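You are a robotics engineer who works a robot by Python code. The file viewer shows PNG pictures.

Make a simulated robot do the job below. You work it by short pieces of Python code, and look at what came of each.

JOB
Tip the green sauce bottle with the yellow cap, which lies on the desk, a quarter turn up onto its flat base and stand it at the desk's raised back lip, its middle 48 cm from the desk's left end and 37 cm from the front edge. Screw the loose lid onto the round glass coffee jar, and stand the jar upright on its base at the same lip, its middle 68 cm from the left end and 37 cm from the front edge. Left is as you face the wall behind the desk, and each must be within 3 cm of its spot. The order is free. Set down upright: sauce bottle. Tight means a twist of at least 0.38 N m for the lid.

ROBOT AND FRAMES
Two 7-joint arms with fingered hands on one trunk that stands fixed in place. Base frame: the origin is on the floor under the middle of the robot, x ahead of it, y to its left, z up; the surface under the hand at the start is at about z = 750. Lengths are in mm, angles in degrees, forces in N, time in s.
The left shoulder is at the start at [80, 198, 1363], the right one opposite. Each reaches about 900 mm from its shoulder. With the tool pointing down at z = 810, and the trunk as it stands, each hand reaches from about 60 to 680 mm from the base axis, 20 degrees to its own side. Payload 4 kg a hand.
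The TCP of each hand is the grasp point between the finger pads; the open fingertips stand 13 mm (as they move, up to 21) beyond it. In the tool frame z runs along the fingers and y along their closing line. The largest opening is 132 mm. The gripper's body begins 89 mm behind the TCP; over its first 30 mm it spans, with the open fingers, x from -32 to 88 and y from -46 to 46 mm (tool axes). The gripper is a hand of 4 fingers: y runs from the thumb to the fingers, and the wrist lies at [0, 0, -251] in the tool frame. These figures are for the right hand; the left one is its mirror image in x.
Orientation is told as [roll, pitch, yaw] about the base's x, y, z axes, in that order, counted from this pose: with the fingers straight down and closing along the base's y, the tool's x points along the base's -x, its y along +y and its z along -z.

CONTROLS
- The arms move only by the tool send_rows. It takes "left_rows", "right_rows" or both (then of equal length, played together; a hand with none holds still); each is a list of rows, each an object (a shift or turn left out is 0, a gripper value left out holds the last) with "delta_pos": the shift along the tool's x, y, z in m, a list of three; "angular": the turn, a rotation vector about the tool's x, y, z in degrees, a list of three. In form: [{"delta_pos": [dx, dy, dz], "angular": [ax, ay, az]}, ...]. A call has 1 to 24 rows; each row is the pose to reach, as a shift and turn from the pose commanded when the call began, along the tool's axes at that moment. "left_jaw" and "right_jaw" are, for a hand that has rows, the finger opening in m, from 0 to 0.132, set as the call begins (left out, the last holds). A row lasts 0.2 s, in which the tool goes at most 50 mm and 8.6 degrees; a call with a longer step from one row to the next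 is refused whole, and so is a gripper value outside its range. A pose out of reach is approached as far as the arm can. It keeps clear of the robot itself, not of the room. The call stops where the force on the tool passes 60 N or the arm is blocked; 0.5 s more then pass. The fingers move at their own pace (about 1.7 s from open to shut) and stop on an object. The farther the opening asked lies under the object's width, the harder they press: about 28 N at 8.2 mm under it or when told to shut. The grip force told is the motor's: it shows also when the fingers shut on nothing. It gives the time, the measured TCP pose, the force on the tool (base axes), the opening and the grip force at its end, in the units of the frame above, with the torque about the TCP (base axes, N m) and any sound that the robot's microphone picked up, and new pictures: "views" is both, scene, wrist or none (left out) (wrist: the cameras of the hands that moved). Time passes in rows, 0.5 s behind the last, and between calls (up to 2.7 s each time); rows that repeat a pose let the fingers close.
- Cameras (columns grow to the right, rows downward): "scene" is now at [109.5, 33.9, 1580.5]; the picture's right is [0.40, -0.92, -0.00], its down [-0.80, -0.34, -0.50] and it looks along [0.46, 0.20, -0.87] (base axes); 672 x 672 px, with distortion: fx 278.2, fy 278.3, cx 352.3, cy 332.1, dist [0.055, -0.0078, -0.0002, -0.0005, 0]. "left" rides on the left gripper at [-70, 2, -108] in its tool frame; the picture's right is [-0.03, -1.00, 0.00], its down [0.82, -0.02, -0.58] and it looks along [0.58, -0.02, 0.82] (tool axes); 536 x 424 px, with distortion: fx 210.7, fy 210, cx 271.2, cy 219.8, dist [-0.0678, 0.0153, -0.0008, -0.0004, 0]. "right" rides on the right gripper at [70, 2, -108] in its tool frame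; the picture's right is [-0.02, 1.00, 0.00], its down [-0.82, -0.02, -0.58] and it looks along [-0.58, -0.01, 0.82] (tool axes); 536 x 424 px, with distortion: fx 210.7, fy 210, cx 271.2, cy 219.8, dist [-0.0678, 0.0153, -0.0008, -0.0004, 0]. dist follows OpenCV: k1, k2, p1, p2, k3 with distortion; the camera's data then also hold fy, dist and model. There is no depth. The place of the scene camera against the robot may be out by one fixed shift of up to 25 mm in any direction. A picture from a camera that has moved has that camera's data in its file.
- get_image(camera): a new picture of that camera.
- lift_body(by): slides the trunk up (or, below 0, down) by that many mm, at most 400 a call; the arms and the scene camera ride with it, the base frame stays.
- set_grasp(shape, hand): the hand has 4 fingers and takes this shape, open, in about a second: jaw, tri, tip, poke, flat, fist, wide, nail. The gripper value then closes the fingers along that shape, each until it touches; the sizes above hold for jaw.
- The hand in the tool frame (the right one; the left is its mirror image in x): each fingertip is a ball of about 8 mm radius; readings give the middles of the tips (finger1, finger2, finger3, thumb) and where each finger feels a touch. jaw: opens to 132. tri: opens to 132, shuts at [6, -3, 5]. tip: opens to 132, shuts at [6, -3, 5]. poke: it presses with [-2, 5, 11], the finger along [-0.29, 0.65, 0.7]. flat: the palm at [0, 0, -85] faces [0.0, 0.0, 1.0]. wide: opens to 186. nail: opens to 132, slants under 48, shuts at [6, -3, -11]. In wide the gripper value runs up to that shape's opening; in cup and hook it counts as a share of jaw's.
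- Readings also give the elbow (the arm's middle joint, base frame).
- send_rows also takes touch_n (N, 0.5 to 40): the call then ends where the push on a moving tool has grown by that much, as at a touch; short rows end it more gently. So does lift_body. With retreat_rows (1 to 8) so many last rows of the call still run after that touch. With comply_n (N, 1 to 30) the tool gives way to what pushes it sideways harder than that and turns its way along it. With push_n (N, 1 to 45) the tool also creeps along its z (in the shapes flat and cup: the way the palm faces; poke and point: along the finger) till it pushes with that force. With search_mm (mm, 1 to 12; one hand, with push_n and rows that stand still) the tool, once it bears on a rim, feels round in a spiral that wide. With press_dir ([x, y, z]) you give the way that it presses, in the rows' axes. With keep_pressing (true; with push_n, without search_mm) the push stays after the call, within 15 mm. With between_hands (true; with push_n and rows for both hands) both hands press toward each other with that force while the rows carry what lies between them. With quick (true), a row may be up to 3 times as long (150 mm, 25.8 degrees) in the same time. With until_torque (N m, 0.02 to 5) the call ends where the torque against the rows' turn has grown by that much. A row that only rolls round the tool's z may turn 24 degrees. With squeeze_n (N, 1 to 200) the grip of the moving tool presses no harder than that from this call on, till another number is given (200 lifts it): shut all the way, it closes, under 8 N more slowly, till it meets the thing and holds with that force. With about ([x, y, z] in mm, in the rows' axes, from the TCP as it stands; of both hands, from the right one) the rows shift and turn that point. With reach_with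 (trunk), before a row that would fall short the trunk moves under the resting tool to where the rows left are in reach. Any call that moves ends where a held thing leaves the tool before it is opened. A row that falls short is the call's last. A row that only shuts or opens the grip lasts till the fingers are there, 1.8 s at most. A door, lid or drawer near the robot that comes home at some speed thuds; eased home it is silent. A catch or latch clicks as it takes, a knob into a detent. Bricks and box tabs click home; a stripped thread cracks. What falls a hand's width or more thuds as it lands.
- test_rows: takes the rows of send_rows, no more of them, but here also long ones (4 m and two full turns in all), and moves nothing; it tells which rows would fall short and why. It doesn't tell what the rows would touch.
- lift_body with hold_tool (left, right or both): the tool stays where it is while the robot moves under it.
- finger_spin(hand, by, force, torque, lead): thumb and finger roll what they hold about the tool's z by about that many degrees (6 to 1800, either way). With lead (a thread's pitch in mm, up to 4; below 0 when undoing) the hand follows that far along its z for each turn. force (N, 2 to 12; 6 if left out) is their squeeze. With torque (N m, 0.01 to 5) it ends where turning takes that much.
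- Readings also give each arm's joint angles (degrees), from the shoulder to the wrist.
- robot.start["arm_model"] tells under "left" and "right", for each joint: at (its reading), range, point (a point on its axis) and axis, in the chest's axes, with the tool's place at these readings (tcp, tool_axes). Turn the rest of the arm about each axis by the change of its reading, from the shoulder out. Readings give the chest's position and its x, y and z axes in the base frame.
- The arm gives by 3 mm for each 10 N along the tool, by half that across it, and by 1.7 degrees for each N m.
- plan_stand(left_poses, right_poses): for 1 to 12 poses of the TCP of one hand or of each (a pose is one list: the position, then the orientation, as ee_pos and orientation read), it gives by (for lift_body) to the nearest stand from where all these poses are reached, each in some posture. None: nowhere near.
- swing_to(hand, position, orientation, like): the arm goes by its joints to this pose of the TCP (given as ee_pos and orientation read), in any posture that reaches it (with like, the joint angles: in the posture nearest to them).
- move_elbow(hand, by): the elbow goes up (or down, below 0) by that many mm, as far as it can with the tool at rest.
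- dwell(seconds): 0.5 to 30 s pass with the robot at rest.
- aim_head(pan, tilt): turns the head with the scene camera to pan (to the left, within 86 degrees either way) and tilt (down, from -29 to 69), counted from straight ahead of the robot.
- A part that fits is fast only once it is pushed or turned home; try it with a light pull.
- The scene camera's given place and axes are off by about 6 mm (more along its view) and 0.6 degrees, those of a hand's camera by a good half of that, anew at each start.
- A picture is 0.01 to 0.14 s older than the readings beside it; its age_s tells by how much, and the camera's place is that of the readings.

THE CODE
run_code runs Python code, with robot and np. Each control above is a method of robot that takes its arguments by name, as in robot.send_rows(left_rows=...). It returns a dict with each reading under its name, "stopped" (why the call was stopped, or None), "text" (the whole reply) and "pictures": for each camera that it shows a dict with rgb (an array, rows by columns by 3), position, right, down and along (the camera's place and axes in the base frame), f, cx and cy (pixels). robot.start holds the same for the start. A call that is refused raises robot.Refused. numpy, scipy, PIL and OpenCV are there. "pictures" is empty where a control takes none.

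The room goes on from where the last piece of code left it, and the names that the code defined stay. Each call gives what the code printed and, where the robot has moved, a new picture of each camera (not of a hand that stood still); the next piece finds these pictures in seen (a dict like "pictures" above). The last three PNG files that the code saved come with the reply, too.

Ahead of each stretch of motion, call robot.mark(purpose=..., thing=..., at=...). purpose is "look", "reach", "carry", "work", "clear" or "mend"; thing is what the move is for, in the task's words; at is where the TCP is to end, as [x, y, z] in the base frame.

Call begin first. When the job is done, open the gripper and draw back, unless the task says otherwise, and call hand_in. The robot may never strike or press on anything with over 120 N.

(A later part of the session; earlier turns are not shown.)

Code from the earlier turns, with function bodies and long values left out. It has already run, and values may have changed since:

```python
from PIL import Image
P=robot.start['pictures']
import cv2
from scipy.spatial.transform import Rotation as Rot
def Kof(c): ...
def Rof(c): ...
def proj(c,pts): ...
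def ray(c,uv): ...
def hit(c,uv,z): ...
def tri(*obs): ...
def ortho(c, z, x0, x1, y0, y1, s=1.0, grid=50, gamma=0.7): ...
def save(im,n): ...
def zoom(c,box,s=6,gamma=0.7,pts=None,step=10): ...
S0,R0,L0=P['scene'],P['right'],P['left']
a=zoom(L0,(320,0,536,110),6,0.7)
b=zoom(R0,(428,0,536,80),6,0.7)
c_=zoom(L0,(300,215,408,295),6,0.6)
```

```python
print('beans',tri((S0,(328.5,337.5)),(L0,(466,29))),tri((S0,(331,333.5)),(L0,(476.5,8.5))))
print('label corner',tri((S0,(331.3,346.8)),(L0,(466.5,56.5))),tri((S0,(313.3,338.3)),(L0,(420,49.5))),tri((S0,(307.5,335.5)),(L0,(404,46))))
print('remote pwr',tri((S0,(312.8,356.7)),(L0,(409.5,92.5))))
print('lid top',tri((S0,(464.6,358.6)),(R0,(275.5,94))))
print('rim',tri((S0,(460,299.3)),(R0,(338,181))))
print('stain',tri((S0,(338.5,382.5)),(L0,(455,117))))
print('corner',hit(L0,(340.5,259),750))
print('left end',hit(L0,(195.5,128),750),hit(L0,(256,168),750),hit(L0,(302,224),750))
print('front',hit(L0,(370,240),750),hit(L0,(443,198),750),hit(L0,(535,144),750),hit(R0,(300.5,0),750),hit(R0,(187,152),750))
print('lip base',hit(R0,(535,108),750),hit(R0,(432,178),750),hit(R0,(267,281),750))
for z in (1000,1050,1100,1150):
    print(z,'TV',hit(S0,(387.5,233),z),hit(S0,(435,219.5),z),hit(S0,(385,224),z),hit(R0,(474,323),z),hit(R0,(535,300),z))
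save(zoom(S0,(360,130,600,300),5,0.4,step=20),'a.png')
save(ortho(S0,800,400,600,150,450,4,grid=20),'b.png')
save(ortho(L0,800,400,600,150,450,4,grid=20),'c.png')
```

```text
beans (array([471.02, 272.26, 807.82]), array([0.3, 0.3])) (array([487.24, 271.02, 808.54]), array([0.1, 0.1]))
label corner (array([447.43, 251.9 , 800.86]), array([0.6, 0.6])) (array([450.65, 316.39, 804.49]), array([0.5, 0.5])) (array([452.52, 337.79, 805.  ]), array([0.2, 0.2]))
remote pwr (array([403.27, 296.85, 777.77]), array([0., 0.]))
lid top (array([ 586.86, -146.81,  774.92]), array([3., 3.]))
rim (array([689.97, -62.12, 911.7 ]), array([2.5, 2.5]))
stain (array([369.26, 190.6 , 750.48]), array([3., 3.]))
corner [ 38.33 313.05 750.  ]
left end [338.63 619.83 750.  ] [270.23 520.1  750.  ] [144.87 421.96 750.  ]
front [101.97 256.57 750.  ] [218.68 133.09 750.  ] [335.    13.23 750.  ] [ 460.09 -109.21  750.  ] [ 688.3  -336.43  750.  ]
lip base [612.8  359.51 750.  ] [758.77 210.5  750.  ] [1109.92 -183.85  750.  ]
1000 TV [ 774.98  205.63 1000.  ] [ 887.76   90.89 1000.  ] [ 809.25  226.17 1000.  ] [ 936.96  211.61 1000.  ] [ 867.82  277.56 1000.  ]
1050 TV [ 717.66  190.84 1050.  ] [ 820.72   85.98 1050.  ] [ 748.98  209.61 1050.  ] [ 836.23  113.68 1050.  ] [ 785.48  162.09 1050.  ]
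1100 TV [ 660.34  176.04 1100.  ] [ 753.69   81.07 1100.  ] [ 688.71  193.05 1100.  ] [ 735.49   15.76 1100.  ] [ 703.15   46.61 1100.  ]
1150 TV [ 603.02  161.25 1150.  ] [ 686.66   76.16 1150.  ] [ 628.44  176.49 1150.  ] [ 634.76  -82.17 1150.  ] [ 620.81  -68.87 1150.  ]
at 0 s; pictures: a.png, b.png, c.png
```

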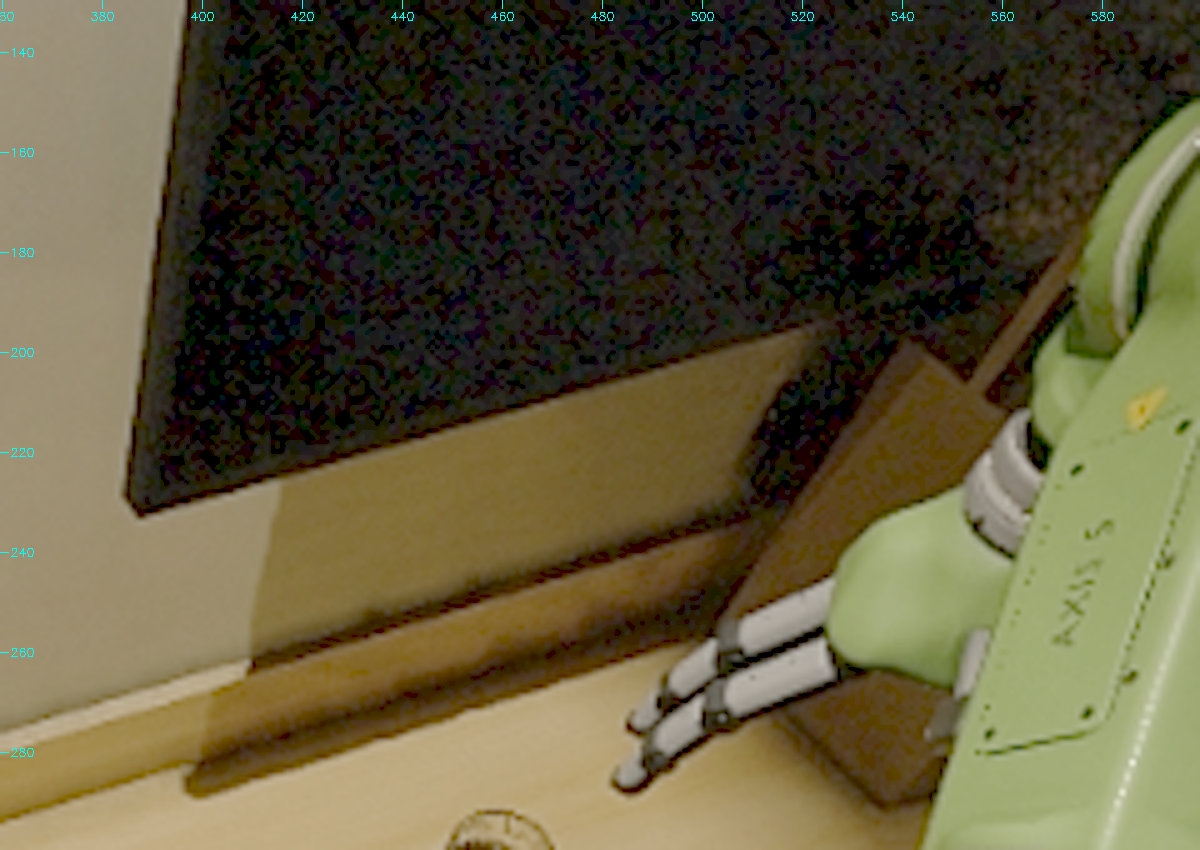

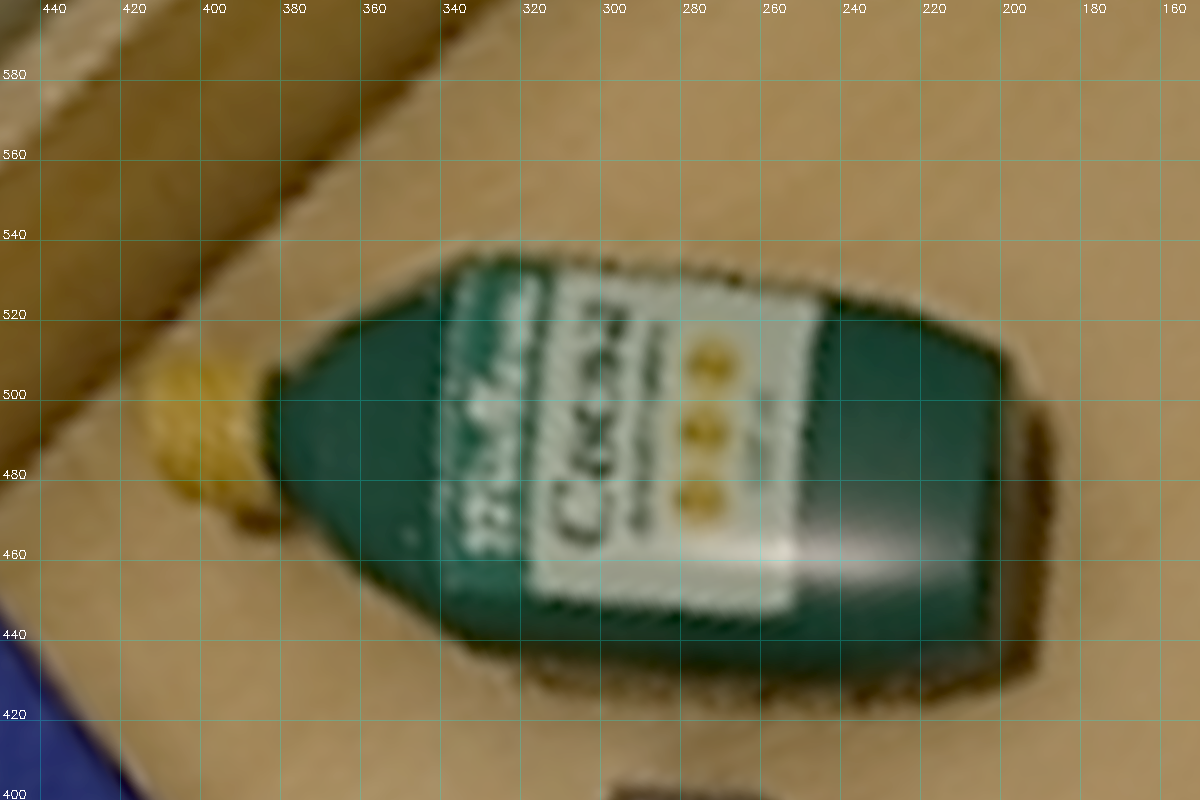

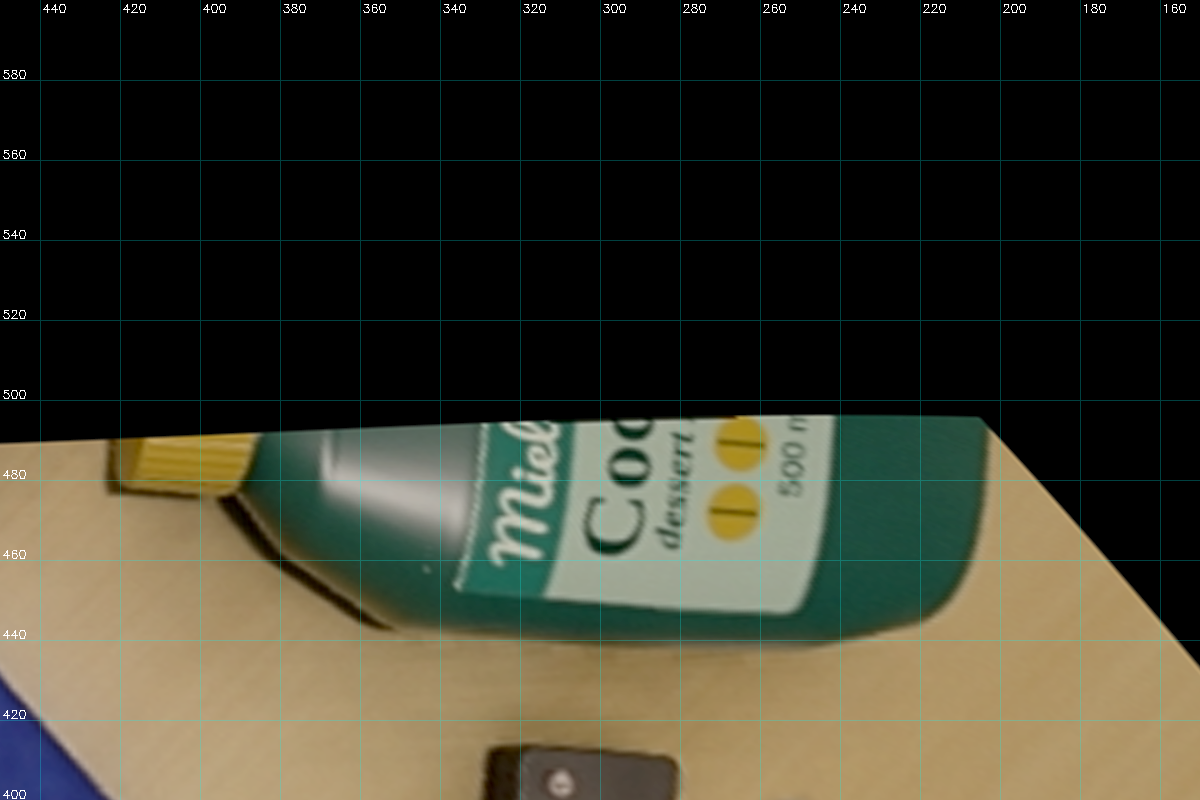

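```python
from scipy.optimize import least_squares
AM=robot.start['arm_model']
RB=np.diag([-1.,1,-1])
def R_of(o): return Rot.from_euler('xyz',o,degrees=True).as_matrix()@RB
def o_of(R): return Rot.from_matrix(R@RB.T).as_euler('xyz',degrees=True)
def rv(ax,deg): 
    ax=np.array(ax,float); return Rot.from_rotvec(ax/np.linalg.norm(ax)*np.radians(deg)).as_matrix()
CH0=np.array(robot.start['chest position']); CA=np.array(robot.start['chest axes']).T
def fk(h,q,dz=0,full=False):
    m=AM[h]; R=np.eye(3); t=np.zeros(3); pts=[]; axs=[]
    for i in range(7):
        p=np.array(m['point'][i]); a=np.array(m['axis'][i]); a=a/np.linalg.norm(a)
        pts.append(R@p+t); axs.append(R@a)
        Ri=rv(a,q[i]-m['at'][i]); t=t+R@(p-Ri@p); R=R@Ri
    p=R@np.array(m['tcp'])+t; Rt=R@np.array(m['tool_axes']).T
    C=CH0+[0,0,dz]
    if full: return CA@p+C, CA@Rt, [CA@x+C for x in pts],[CA@x for x in axs]
    return CA@p+C, CA@Rt
def ik(h,p,R,q0,dz=0,iters=60):
    q=np.array(q0,float); rg=np.array(AM[h]['range'])
    for it in range(iters):
        pp,RR,pts,axs=fk(h,q,dz,True)
        e=np.r_[(p-pp)/200,Rot.from_matrix(R@RR.T).as_rotvec()]
        if np.linalg.norm(e)<1e-4: break
        J=np.array([np.r_[np.cross(a,pp-x)/200,a] for x,a in zip(pts,axs)]).T
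        W=np.ones(7)
        for k in range(3):
            Jw=J*W
            dq=np.degrees(W*(Jw.T@np.linalg.solve(Jw@Jw.T+1e-3*np.eye(6),e)))
            bad=((q<=rg[:,0]+1e-6)&(dq<0))|((q>=rg[:,1]-1e-6)&(dq>0))
            if not bad.any(): break
            W[bad]=0
        s=min(1,15/np.abs(dq).max()) if np.abs(dq).max()>0 else 1
        q=np.clip(q+dq*s,rg[:,0],rg[:,1])
    pp,RR=fk(h,q,dz)
    return q,np.linalg.norm(pp-p),np.degrees(Rot.from_matrix(R@RR.T).magnitude())
qL0=np.array(AM['left']['at']); qR0=np.array(AM['right']['at'])
print(fk('left',qL0),fk('right',qR0))
rng=np.random.default_rng(0)
def sols(h,p,R,dz,n=40):
    rg=np.array(AM[h]['range']); out=[]
    for i in range(n):
        q,e,a=ik(h,np.array(p,float),R,rng.uniform(rg[:,0],rg[:,1]),dz)
        if e<1 and a<.5: out.append(q)
    out.sort(key=lambda q:(q[5]>0,q[4])); return out
def frame(z,x):
    z=np.array(z,float);z/=np.linalg.norm(z);x=np.array(x,float);x-=z*(x@z);x/=np.linalg.norm(x);return np.array([x,np.cross(z,x),z]).T
def side(yaw,tilt,xup):
    z=[np.cos(np.radians(yaw))*np.cos(np.radians(tilt)),np.sin(np.radians(yaw))*np.cos(np.radians(tilt)),-np.sin(np.radians(tilt))]
    return frame(z,[0,0,1 if xup else -1])
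def show(name,h,p,R,dz):
    s=sols(h,p,R,dz); print(name,len(s))
    for q in s[::max(1,len(s)//5)]: print('   ',q.round(0), 'elbow',fk(h,q,dz,True)[2][3].round(0))
a=np.radians(4); bax=np.array([np.sin(a),np.cos(a),0])
for dz in (-180,):
  for camcap in (True,False):
    th=np.radians(15)
    Rg=frame(-bax*np.sin(th)+[0,0,-np.cos(th)], -bax if camcap else bax)
    show(f'bottle grasp camcap={camcap}','left',[488,290,775],Rg,dz)
    show(f'bottle place','left',[638,236,840],side(45,15,not camcap),dz)
    show(f'jar hold','left',[690,-62,830],side(-20,10,not camcap),dz)
    show(f'jar place','left',[780,95,830],side(0,10,not camcap),dz)
  show('lid','right',[587,-147,765],R_of([0,0,0]),dz)
  show('lid on jar','right',[690,-62,905],R_of([0,0,0]),dz)
```

```text
(array([ 343.16,  492.96, 1011.19]), array([[-1., -0.,  0.],
       [-0.,  1.,  0.],
       [-0.,  0., -1.]])) (array([ 626.29, -159.07, 1081.53]), array([[-1., -0.,  0.],
       [-0.,  1.,  0.],
       [-0.,  0., -1.]]))
bottle grasp camcap=True 10
    [  21.  -13.   93.   15.   59. -126. -158.] elbow [ 206.  245. 1026.]
    [  21.  -13.   85.   27.   64. -134. -152.] elbow [ 206.  245. 1002.]
    [  21.   -4.   56.   59.   85. -160. -129.] elbow [215. 249. 941.]
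    [ 21.  -3.  54.  61. 123. 161. -90.] elbow [216. 249. 938.]
    [ 21.  -5.  60.  55. 128. 156. -86.] elbow [213. 248. 947.]
bottle place 18
    [ -19.  -19.   83.   19.  -56.  -74. -158.] elbow [185. 161. 981.]
    [ -19.  -10.   46.   61.  -48.  -79. -172.] elbow [176. 164. 903.]
    [-19. -19.  87.  13.  81.  74. -17.] elbow [188. 160. 993.]
    [-19. -14.  57.  51.  86.  78. -33.] elbow [176. 164. 921.]
    [-19. -11.  50.  57.  87.  79. -36.] elbow [176. 164. 909.]
    [-19.  25. -26. 106.  89.  83. -46.] elbow [179. 163. 862.]
jar hold 31
    [ -25.  -12.   83.    2. -143.  -10. -121.] elbow [202. 141. 998.]
    [ -25.  -14.   73.   20.  -95.   -6. -172.] elbow [191. 146. 965.]
    [-25.   5.  16.  76. -11. -21. 111.] elbow [179. 152. 872.]
    [-25.  19. -14.  93.  -8. -23. 110.] elbow [179. 152. 861.]
    [-25.  -6.  41.  57. 154.  15. -72.] elbow [179. 151. 899.]
    [-25.  26. -26.  99. 160.  22. -81.] elbow [179. 152. 863.]
jar place 24
    [ -13.    4.   67.    3. -112.  -16. -147.] elbow [257. 157. 994.]
    [ -13.    2.   59.   18.  -89.  -14. -172.] elbow [247. 160. 966.]
    [-13.  35. -26.  86. -35. -23. 137.] elbow [233. 163. 884.]
    [-13.  34. -25.  86. -35. -23. 137.] elbow [233. 163. 883.]
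    [-13.   4.  67.   2.  60.  16.  25.] elbow [257. 157. 995.]
    [-13.  32. -20.  84. 134.  23. -55.] elbow [233. 163. 882.]
bottle grasp camcap=False 20
    [  21.  -13.   92.   17.   60. -128.   23.] elbow [ 206.  245. 1021.]
    [  21.   -9.   69.   46.   74. -147.   40.] elbow [210. 247. 965.]
    [  21.   -3.   54.   60.   87. -161.   53.] elbow [215. 249. 938.]
    [  21.   -2.   53.   62.   89. -163.   55.] elbow [216. 249. 936.]
    [ 21.  -4.  57.  58. 126. 159.  92.] elbow [214. 249. 942.]
bottle place 27
    [-19. -18.  92.   2. -60. -73.  28.] elbow [ 194.  158. 1012.]
    [-19. -10.  48.  59. -48. -79.   8.] elbow [176. 164. 906.]
    [-19.  -2.  30.  74. -46. -81.   5.] elbow [177. 164. 882.]
    [-19.  22. -20. 103. -44. -83.   1.] elbow [179. 163. 860.]
    [-19.   9.   5.  90.  89.  83. 134.] elbow [178. 163. 863.]
    [-19.  17. -10.  98.  89.  83. 133.] elbow [179. 163. 859.]
jar hold 28
    [ -25.  -12.   83.    2. -143.  -10.   59.] elbow [202. 141. 998.]
    [-25. -10.  53.  45. -27. -11. -57.] elbow [182. 150. 920.]
    [-25.  11.   3.  85.  -9. -22. -70.] elbow [179. 152. 864.]
    [-25.  24. -22.  97.  -9. -23. -70.] elbow [179. 152. 862.]
    [ -25.  -14.   74.   20.   80.    6. -172.] elbow [191. 146. 966.]
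    [-25.   6.  13.  78. 159.  21. 100.] elbow [179. 152. 869.]
jar place 33
    [ -13.    4.   68.    2. -112.  -16.   33.] elbow [257. 157. 995.]
    [-13.   9.  30.  52. -46. -19. -34.] elbow [235. 162. 908.]
    [-13.  19.   5.  70. -35. -22. -43.] elbow [233. 163. 886.]
    [-13.  29. -15.  81. -34. -23. -44.] elbow [233. 163. 881.]
    [ -13.    2.   62.   13.   77.   15. -172.] elbow [249. 159. 974.]
    [-13.  35. -26.  86. 134.  23. 125.] elbow [233. 163. 884.]
lid 14
    [  -6.   12.   76.    4.   36. -111.  -48.] elbow [ 283. -178. 1046.]
    [  -6.   11.   71.   12.   38. -116.  -46.] elbow [ 282. -178. 1030.]
    [  -6.   46.  -25.   93.   64. -152.  -21.] elbow [ 296. -176.  923.]
    [ -6.  44. -21.  91. 116. 153.  32.] elbow [ 296. -176.  922.]
    [ -6.  28.  12.  73. 119. 149.  35.] elbow [ 294. -176.  929.]
    [ -6.  23.  23.  65. 122. 145.  38.] elbow [ 291. -177.  938.]
    [ -6.  12.  54.  37. 133. 129.  49.] elbow [ 283. -178.  983.]
lid on jar 17
    [ -13.   63.   26.   11.   43. -124.  -34.] elbow [ 391. -129. 1140.]
    [ -13.   62.   21.   21.   47. -130.  -30.] elbow [ 392. -128. 1119.]
    [ -13.   65.    9.   34.   52. -138.  -25.] elbow [ 396. -128. 1098.]
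    [ -13.   72.   -9.   47.   56. -142.  -22.] elbow [ 398. -127. 1086.]
    [-13.  74. -13.  49. 124. 142.  47.] elbow [ 398. -127. 1085.]
    [-13.  67.   2.  40. 126. 140.  48.] elbow [ 397. -127. 1091.]
at 0 s; pictures: none, as the robot has not moved
```

```python
from scipy.spatial.transform import Slerp
from scipy.interpolate import PchipInterpolator, CubicSpline
last=robot.start
def meas(r,h): return np.array(r[h+'_ee_pos'],float),R_of(r[h+'_orientation'])
cmd={h:meas(last,h) for h in ('left','right')}
def rows_of(h,poses,base=None):
    p0,R0_=base or cmd[h]; out=[]; prev=np.zeros(3)
    for p,R in poses:
        v=Rot.from_matrix(R0_.T@R).as_rotvec(degrees=True); n=np.linalg.norm(v)
        if n>1e-6:
            c=[v*(n+360*k)/n for k in (-1,0,1)]; v=min(c,key=lambda x:np.linalg.norm(x-prev))
        prev=v
        out.append({'delta_pos':[float(x) for x in R0_.T@(np.array(p)-p0)/1000],'angular':[float(x) for x in v]})
    return out
def ease(n,a=0.25):
    t=np.linspace(0,1,1001); v=np.minimum(1,np.minimum(t,1-t)/a+0.15); s=np.cumsum(v); s=(s-s[0])/(s[-1]-s[0])
    return np.interp(np.arange(1,n+1)/n,t,s)
def bez(pts,s):
    pts=[np.array(p,float) for p in pts]
    while len(pts)>1: pts=[a*(1-s)+b*s for a,b in zip(pts[:-1],pts[1:])]
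    return pts[0]
def slerp(Ra,Rb,s): return Ra@Rot.from_rotvec(Rot.from_matrix(Ra.T@Rb).as_rotvec()*s).as_matrix()
def path(start,ctrl,Rb,n,r0=0,r1=1,a=0.25):
    p0,Ra=start
    return [(bez([p0]+list(ctrl),s),slerp(Ra,Rb,float(np.clip((s-r0)/(r1-r0),0,1)))) for s in ease(n,a)]
def steps(start,poses):
    L=[start]+list(poses)
    return (round(max(np.linalg.norm(a[0]-b[0]) for a,b in zip(L[:-1],L[1:])),1),round(max(np.degrees(Rot.from_matrix(a[1].T@b[1]).magnitude()) for a,b in zip(L[:-1],L[1:])),1))
def brief(r,hs=('left','right')):
    print('t',r.get('time_s'),'stopped:',r.get('stopped'))
    for h in hs:
        print(' ',h,r.get(h+'_ee_pos'),r.get(h+'_orientation'),'F',r.get(h+'_ft_force'),'T',r.get(h+'_wrist_torque'),'open',r.get(h+'_opening'),'grip',r.get(h+'_gripper_force'),'\n     q',r.get(h+'_joint angles'))
    known=('time_s','left_ee','left_ori','left_ft','left_wrist','left_open','left_grip','left_shape','left_fingertips','left_joint','left_elbow','right_ee','right_ori','right_ft','right_wrist','right_open','right_grip','right_shape','right_fingertips','right_joint','right_elbow','chest axes','head pan','trunk travel')
    for l in r['text'].split('\n'):
        if not l.startswith(known): print('  |',l)
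def go(left=None,right=None,**kw):
    global last
    if left is not None: kw['left_rows']=rows_of('left',left)
    if right is not None: kw['right_rows']=rows_of('right',right)
    r=robot.send_rows(**kw); last=r
    for h,ps in (('left',left),('right',right)):
        if ps is not None:
            cmd[h]=meas(r,h) if (r['stopped'] or 'push_n' in kw or 'comply_n' in kw) else (np.array(ps[-1][0],float),ps[-1][1])
    brief(r,[h for h,ps in (('left',left),('right',right)) if ps is not None]); return r
def test(left=None,right=None):
    kw={}
    if left is not None: kw['left_rows']=rows_of('left',left)
    if right is not None: kw['right_rows']=rows_of('right',right)
    print(robot.test_rows(**kw)['text'])
def sim(h,poses,q,dz,every=3):
    for i,(p,R) in enumerate(poses):
        q,e,a=ik(h,np.array(p),R,q,dz)
        if i%every==0 or i==len(poses)-1 or e>1 or a>.5: print(i,np.round(p),q.round(0),round(e,1),round(a,1))
    return q
TH=17; th=np.radians(TH)
Rg=frame(-bax*np.sin(th)+[0,0,-np.cos(th)], bax)
pg=np.array([488,290,777.])
DZ=-150
hl=pg-85*Rg[:,2]-[0,0,DZ]
Lp=path(cmd['left'],[hl],Rg,15,a=0.2)
Rlid=R_of([0,0,95])
Rp=path(cmd['right'],[[587,-147,1040]],Rlid,15,a=0.2)
print(hl,steps(cmd['left'],Lp),steps(cmd['right'],Rp))
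test(Lp,Rp)
q=sim('left',Lp,qL0,0); qr=sim('right',Rp,qR0,0)
q=sim('left',[(pg,Rg)],q,DZ)
Rpl=side(45,TH,True); pp=np.array([638,236,838.])
q=sim('left',path((pg,Rg),[pg+[0,0,110],pp+[-30,-30,50],pp+[0,0,15]],Rpl,20,0.1,0.9),q,DZ)
pb=pp-110*Rpl[:,2]
Rj=side(-10,15,True); pj=np.array([690,-62,838.])
q=sim('left',path((pp,Rpl),[pb,pb-[30,30,0],pj-190*Rj[:,2],pj-100*Rj[:,2],pj],Rj,24,0.2,0.8),q,DZ)
q=sim('left',path((pj,Rj),[pj+[0,0,40],[780,95,880],[780,95,840]],side(18,15,True),12),q,DZ)
```

```text
[ 489.73  314.79 1008.29] (np.float64(18.0), np.float64(7.4)) (np.float64(4.6), np.float64(7.4))
every row is in reach
left fingertips at the last pose, as now bent (base frame): [[561.0, 289.0, 1009.0], [564.0, 323.0, 999.0], [416.0, 334.0, 999.0], [413.0, 299.0, 1009.0]]
right fingertips at the last pose, as now bent (base frame): [[513.0, -173.0, 1035.0], [510.0, -137.0, 1035.0], [657.0, -124.0, 1036.0], [660.0, -160.0, 1035.0]]
0 [ 349.  490. 1011.] [ 48. -18.  78.  58. 107. 164. 146.] 0.0 0.0
3 [ 378.  454. 1010.] [ 43. -20.  81.  55. 112. 162. 135.] 0.0 0.0
6 [ 412.  412. 1010.] [ 38. -19.  83.  51. 119. 160. 122.] 0.0 0.0
9 [ 446.  370. 1009.] [ 32. -15.  83.  44. 124. 158. 109.] 0.0 0.0
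12 [ 479.  328. 1008.] [ 27.  -8.  82.  36. 129. 156.  96.] 0.0 0.0
14 [ 490.  315. 1008.] [ 25.  -6.  81.  33. 130. 155.  91.] 0.0 0.0
0 [ 628. -157. 1079.] [ -4.  33.  45.  40. 106. 163.  18.] 0.0 0.0
3 [ 619. -155. 1071.] [ -5.  29.  50.  38. 110. 159.   3.] 0.0 0.0
6 [ 610. -153. 1062.] [ -5.  24.  56.  35. 114. 155. -15.] 0.0 0.0
9 [ 600. -150. 1052.] [ -5.  20.  61.  33. 118. 151. -33.] 0.0 0.0
12 [ 590. -148. 1043.] [ -6.  15.  67.  30. 121. 147. -51.] 0.0 0.0
14 [ 587. -147. 1040.] [ -6.  14.  68.  29. 122. 145. -57.] 0.0 0.0
0 [488. 290. 777.] [ 22.  -7.  63.  47. 141. 142. 103.] 0.0 0.0
0 [488. 290. 782.] [ 22.  -7.  64.  47. 140. 143. 102.] 0.0 0.0
3 [494. 286. 816.] [ 20.  -9.  71.  47. 134. 147. 100.] 0.0 0.0
6 [518. 271. 851.] [  7. -16.  75.  58. 124. 137. 105.] 0.0 0.0
9 [552. 252. 869.] [ -6. -17.  71.  64. 114. 122. 113.] 0.0 0.0
12 [589. 235. 873.] [-16. -16.  62.  64. 104. 104. 124.] 0.0 0.0
15 [622. 230. 865.] [-20. -13.  51.  62.  91.  85. 139.] 0.0 0.0
18 [637. 235. 855.] [-19. -10.  47.  59.  89.  79. 144.] 0.0 0.0
19 [638. 236. 853.] [-19.  -9.  46.  58.  89.  79. 144.] 0.0 0.0
0 [634. 232. 840.] [-19.  -9.  45.  58.  88.  79. 146.] 0.0 0.0
3 [605. 202. 851.] [-25. -14.  48.  61.  85.  86. 143.] 0.0 0.0
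6 [570. 153. 864.] [-33. -20.  52.  66.  82.  92. 140.] 0.0 0.0
9 [550.  95. 871.] [-40. -29.  54.  74.  87.  83. 140.] 0.0 0.0
12 [551.  36. 872.] [-42. -31.  53.  77.  95.  71. 140.] 0.0 0.0
15 [577. -15. 867.] [-39. -29.  52.  74. 108.  52. 137.] 0.0 0.0
18 [626. -47. 855.] [-33. -20.  51.  64. 122.  36. 132.] 0.0 0.0
21 [675. -59. 842.] [-31.  -7.  44.  55. 122.  31. 135.] 0.0 0.0
23 [690. -62. 838.] [-30.  -3.  42.  52. 121.  29. 137.] 0.0 0.0
0 [690. -62. 842.] [-31.  -3.  42.  52. 120.  31. 137.] 0.0 0.0
3 [709. -29. 863.] [-30.  -1.  42.  52. 115.  39. 138.] 0.0 0.0
6 [749.  40. 868.] [-24.   5.  39.  49. 112.  41. 140.] 0.0 0.0
9 [778.  91. 851.] [-20.  15.  30.  43. 102.  44. 150.] 0.0 0.0
11 [780.  95. 840.] [-21.  19.  26.  41.  97.  46. 155.] 0.0 0.0
at 0 s; pictures: scene
```

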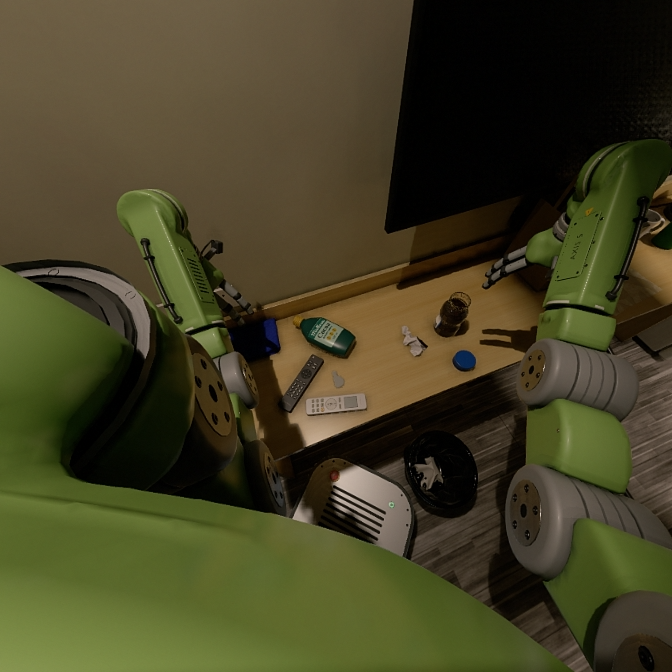

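```python
robot.mark(purpose='reach',thing='green sauce bottle (left hand) and loose lid (right hand)',at=[float(x) for x in hl])
r=go(Lp,Rp,left_jaw=0.110,right_jaw=0.088,views='both')
V1=r['pictures']
print(r['left_fingertips'],r['right_fingertips'],r['chest position'])
```

```text
t 4.1 stopped: None
  left [489.3, 313.6, 1011.4] [0.0, -17.0, -94.1] F [0.3, 0.1, 0.1] T [-0.01, 0.01, -0.04] open 108.2 grip 0.1 
     q [24.5, -6.5, 75.6, 38.8, 131.3, 154.0, 92.2]
  right [585.6, -147.1, 1040.5] [0.1, 0.1, 94.6] F [0.3, -0.1, -0.3] T [0.01, 0.0, 0.01] open 84.9 grip 0.0 
     q [-5.6, 11.3, 68.2, 29.7, 125.6, 140.4, -53.4]
  | left joints allow a turn about the tool's z of: [270.0, -80.0]
  | right joints allow a turn about the tool's z of: [240.0, -120.0]
  | chest position: [3.9, 0.7, 1385.4]
[[-18.7, 61.2, 4.4], [18.8, 62.3, 4.8], [17.9, -62.6, 4.8], [-18.1, -62.8, 4.7]] [[18.1, 52.2, 4.8], [-18.2, 51.8, 4.9], [-18.4, -51.6, 4.3], [18.3, -51.5, 5.3]] [3.9, 0.7, 1385.4]
at 4 s; pictures: scene, right, left
```

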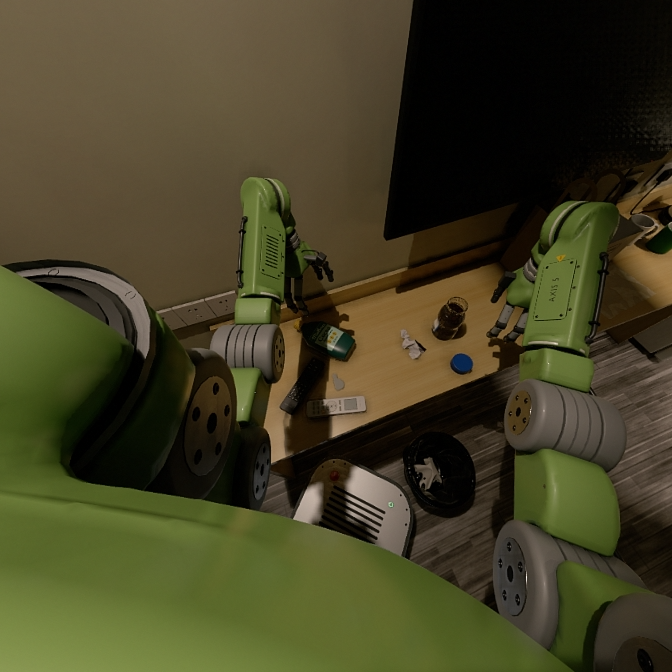

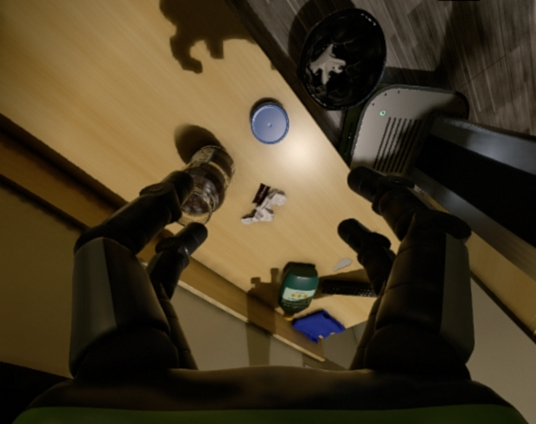

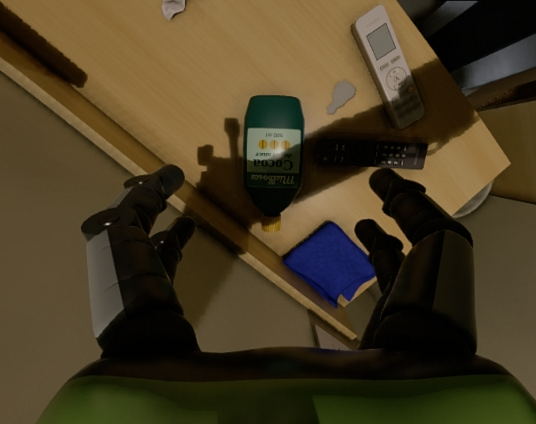

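```python
L1,R1,S1=V1['left'],V1['right'],V1['scene']
save(ortho(L1,779,380,580,170,450,4,grid=20,gamma=0.5),'a.png')
save(ortho(R1,772,520,800,-220,100,3.5,grid=20,gamma=0.6),'b.png')
save(zoom(S1,(270,210,370,330),8,0.6),'c.png')
```

```text
at 4 s; pictures: a.png, b.png, c.png
```

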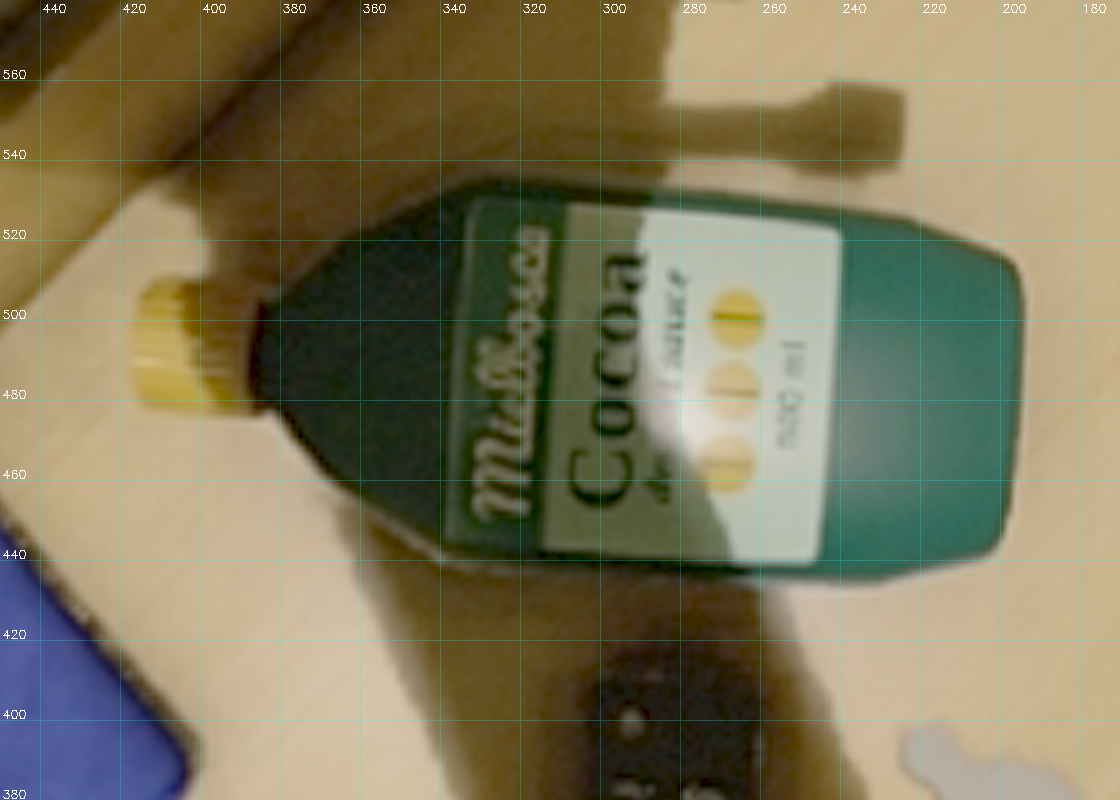

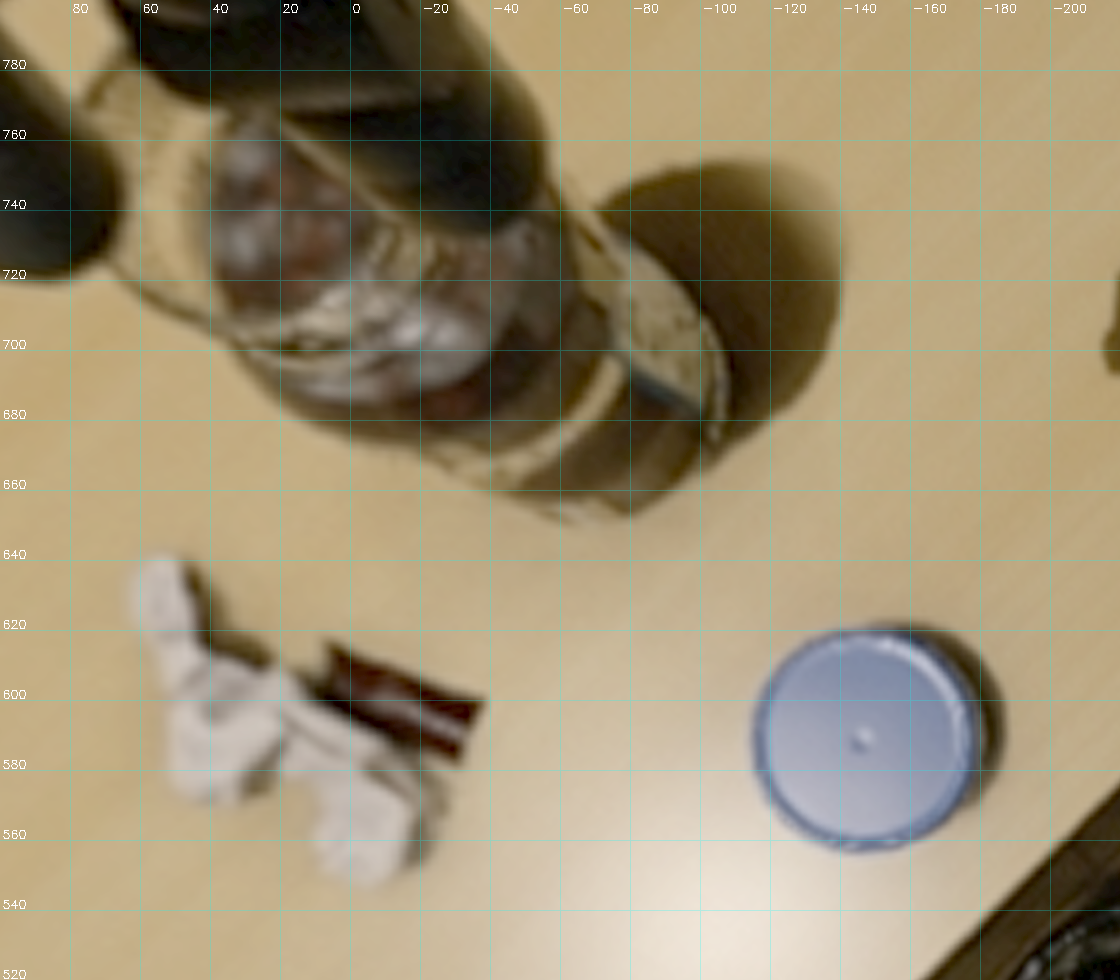

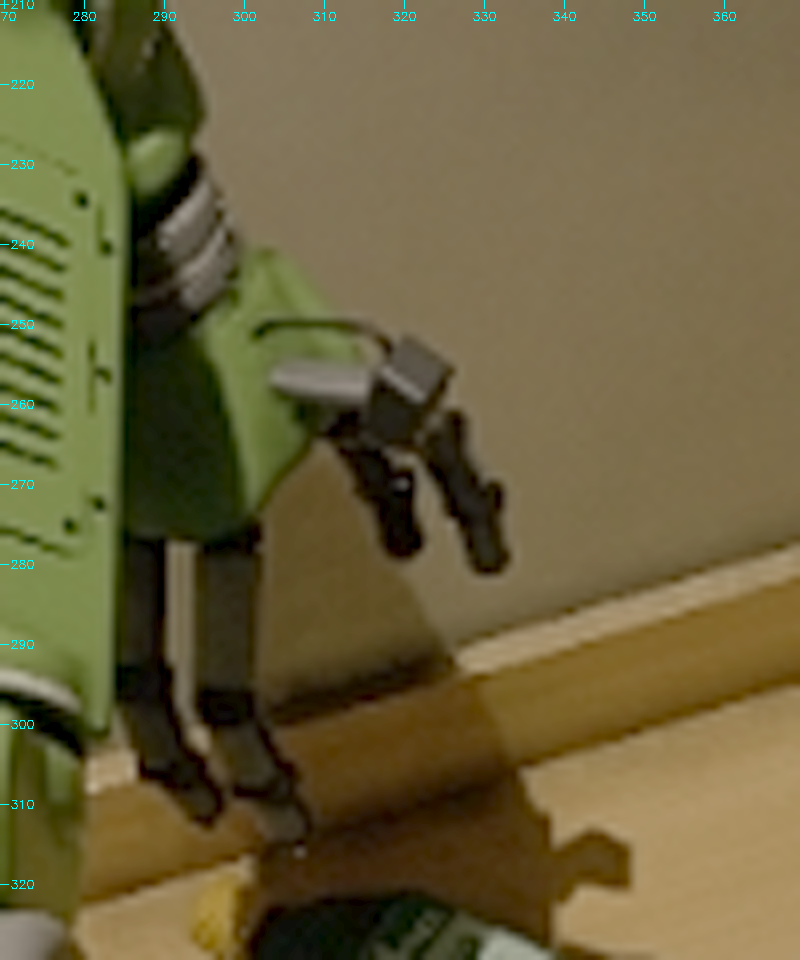

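```python
robot.mark(purpose='reach',thing='green sauce bottle (left hand) and loose lid (right hand)',at=[489.,314.,851.])
r=robot.lift_body(by=-160); last=r; brief(r)
V2={k:robot.get_image(camera=k)['pictures'][k] for k in ('left','right','scene')}
L2,R2,S2=V2['left'],V2['right'],V2['scene']
save(ortho(L2,779,380,580,170,450,4,grid=20,gamma=0.5),'a.png')
save(ortho(R2,772,520,800,-220,100,3.5,grid=20,gamma=0.6),'b.png')
```

```text
t 6.5 stopped: None
  left [488.5, 311.6, 851.7] [0.0, -17.0, -94.1] F [0.8, -0.1, -1.1] T [0.0, 0.02, 0.01] open 108.2 grip 0.0 
     q [24.5, -6.3, 74.4, 39.9, 130.9, 154.5, 91.9]
  right [585.7, -148.7, 880.7] [0.0, 0.1, 94.6] F [0.4, -0.7, 0.6] T [-0.02, 0.01, 0.0] open 84.9 grip 0.0 
     q [-5.6, 11.4, 67.2, 30.9, 125.3, 140.8, -53.7]
  | chest position: [4.2, 1.8, 1229.5]
at 6 s; pictures: scene, right, left, a.png, b.png
```

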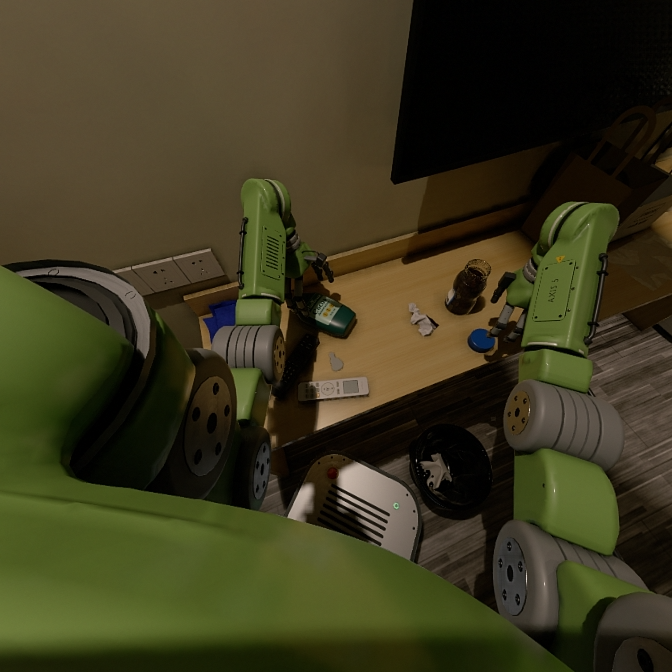

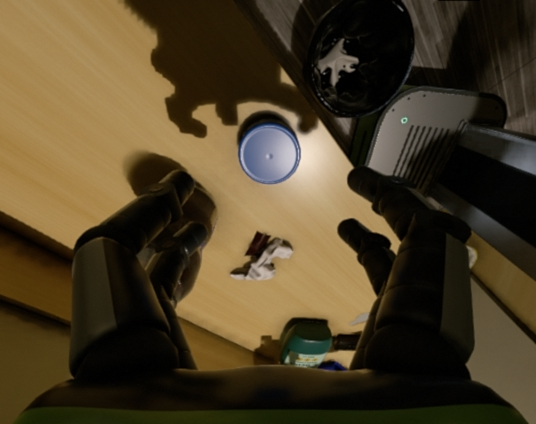

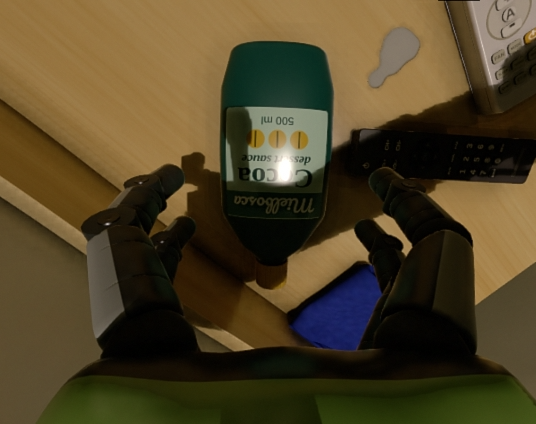

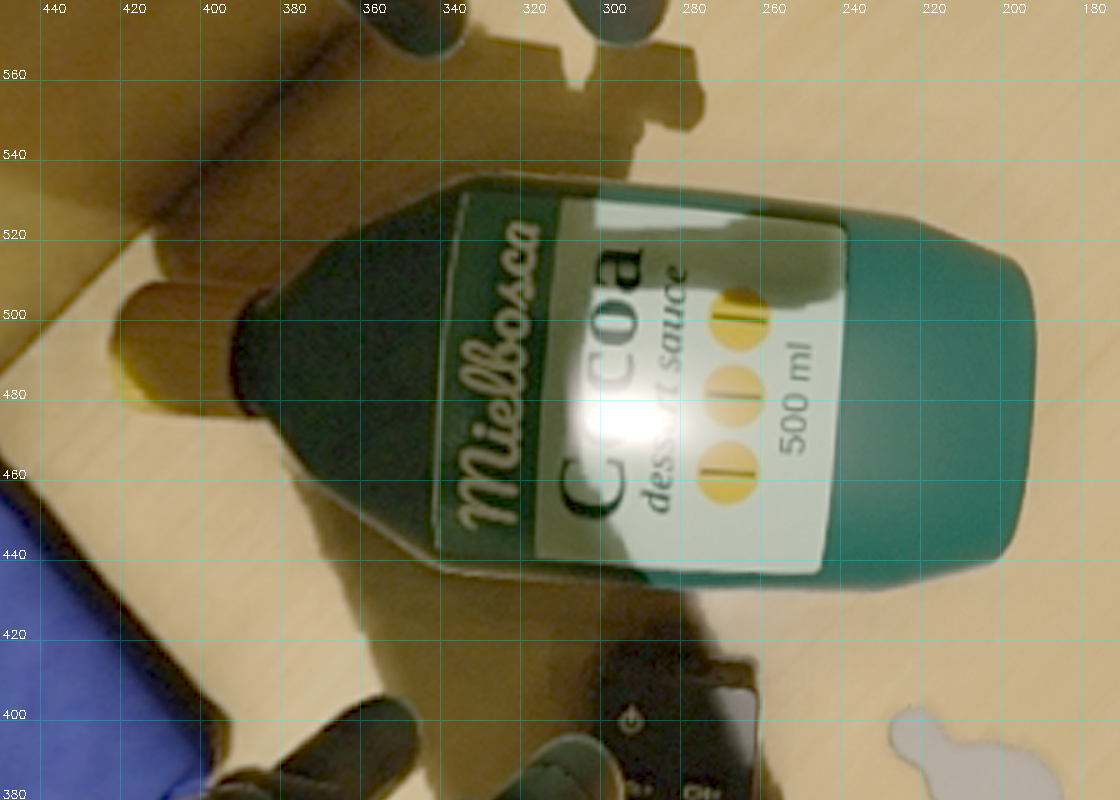

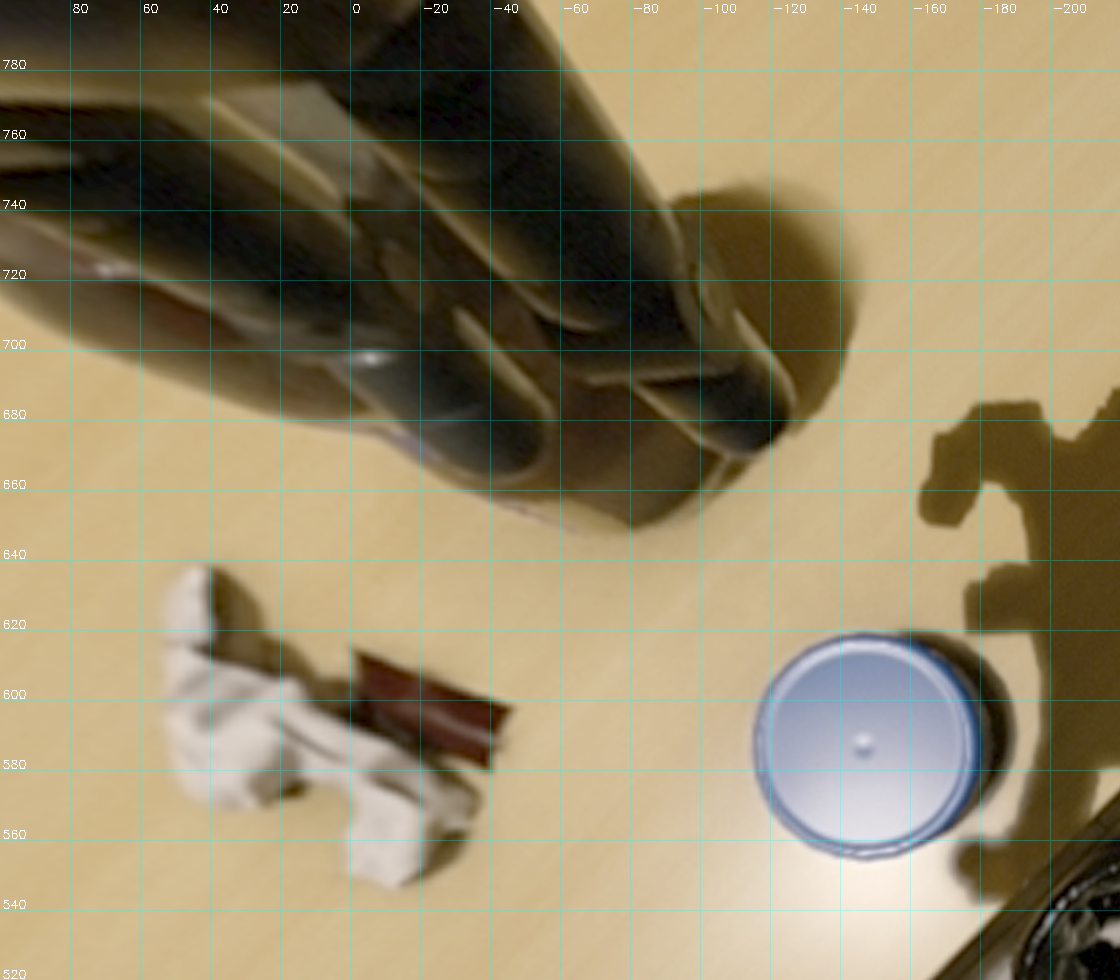

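```python
def tips_world(r,h):
    p,R=meas(r,h); return [p+R@np.array(t) for t in r[h+'_fingertips']]
def sph(c,ctr,rad=8,n=40):
    d=ctr-c['position']; d/=np.linalg.norm(d); e1=np.cross(d,[0.3,0.2,1]); e1/=np.linalg.norm(e1); e2=np.cross(d,e1)
    return [ctr+rad*(np.cos(t)*e1+np.sin(t)*e2) for t in np.linspace(0,2*np.pi,n,endpoint=False)]
def circ(ctr,rad,n=72): return [np.array(ctr)+rad*np.array([np.cos(t),np.sin(t),0]) for t in np.linspace(0,2*np.pi,n,endpoint=False)]
a=zoom(L2,(140,150,420,260),5,0.5,sum([sph(L2,t) for t in tips_world(last,'left')],[]),20)
b=zoom(R2,(140,150,420,260),5,0.5,sum([sph(R2,t) for t in tips_world(last,'right')],[]),20)
save(np.vstack([a,b]),'a.png')
d1=proj(R1,[589,-146.3,772])[0]; d2=proj(R2,[587.2,-146.6,772])[0]
print(tri((R0,(275.5,94)),(R1,d1),(R2,d2)), tri((R0,(275.5,94)),(R1,d1)))
print(tri((R0,(275.5,94)),(R1,d1),(R2,d2),(S0,(464.6,358.6))))
pts=circ([587.5,-146.8,772],32)+circ([587.5,-146.8,750],32)
save(np.hstack([zoom(S2,(455,315,505,365),14,0.6),zoom(S2,(455,315,505,365),14,0.6,pts)]),'b.png')
b1=proj(L1,[482.3,267.3,779])[0]; b2=proj(L2,[480.8,266.5,779])[0]
print('bean',tri((L0,(476.5,8.5)),(L1,b1),(L2,b2)))
print('pwr',tri((L0,(409.5,92.5)),(L1,proj(L1,[400,292,779])[0]),(L2,proj(L2,[400,292.5,779])[0])))
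save(zoom(R2,(270,305,350,375),10,0.6),'c.png')
```

```text
(array([ 587.2 , -148.74,  779.1 ]), array([2.1, 2.1, 0.2])) (array([ 587.1 , -148.91,  781.73]), array([2.1, 2.1]))
(array([ 587.72, -146.89,  773.45]), array([3.3, 1.3, 0.5, 2.8]))
bean (array([484.05, 268.66, 807.24]), array([3.7, 1.4, 2.3]))
pwr (array([400.28, 293.2 , 775.09]), array([3.4, 1.6, 1.9]))
at 6 s; pictures: a.png, b.png, c.png
```

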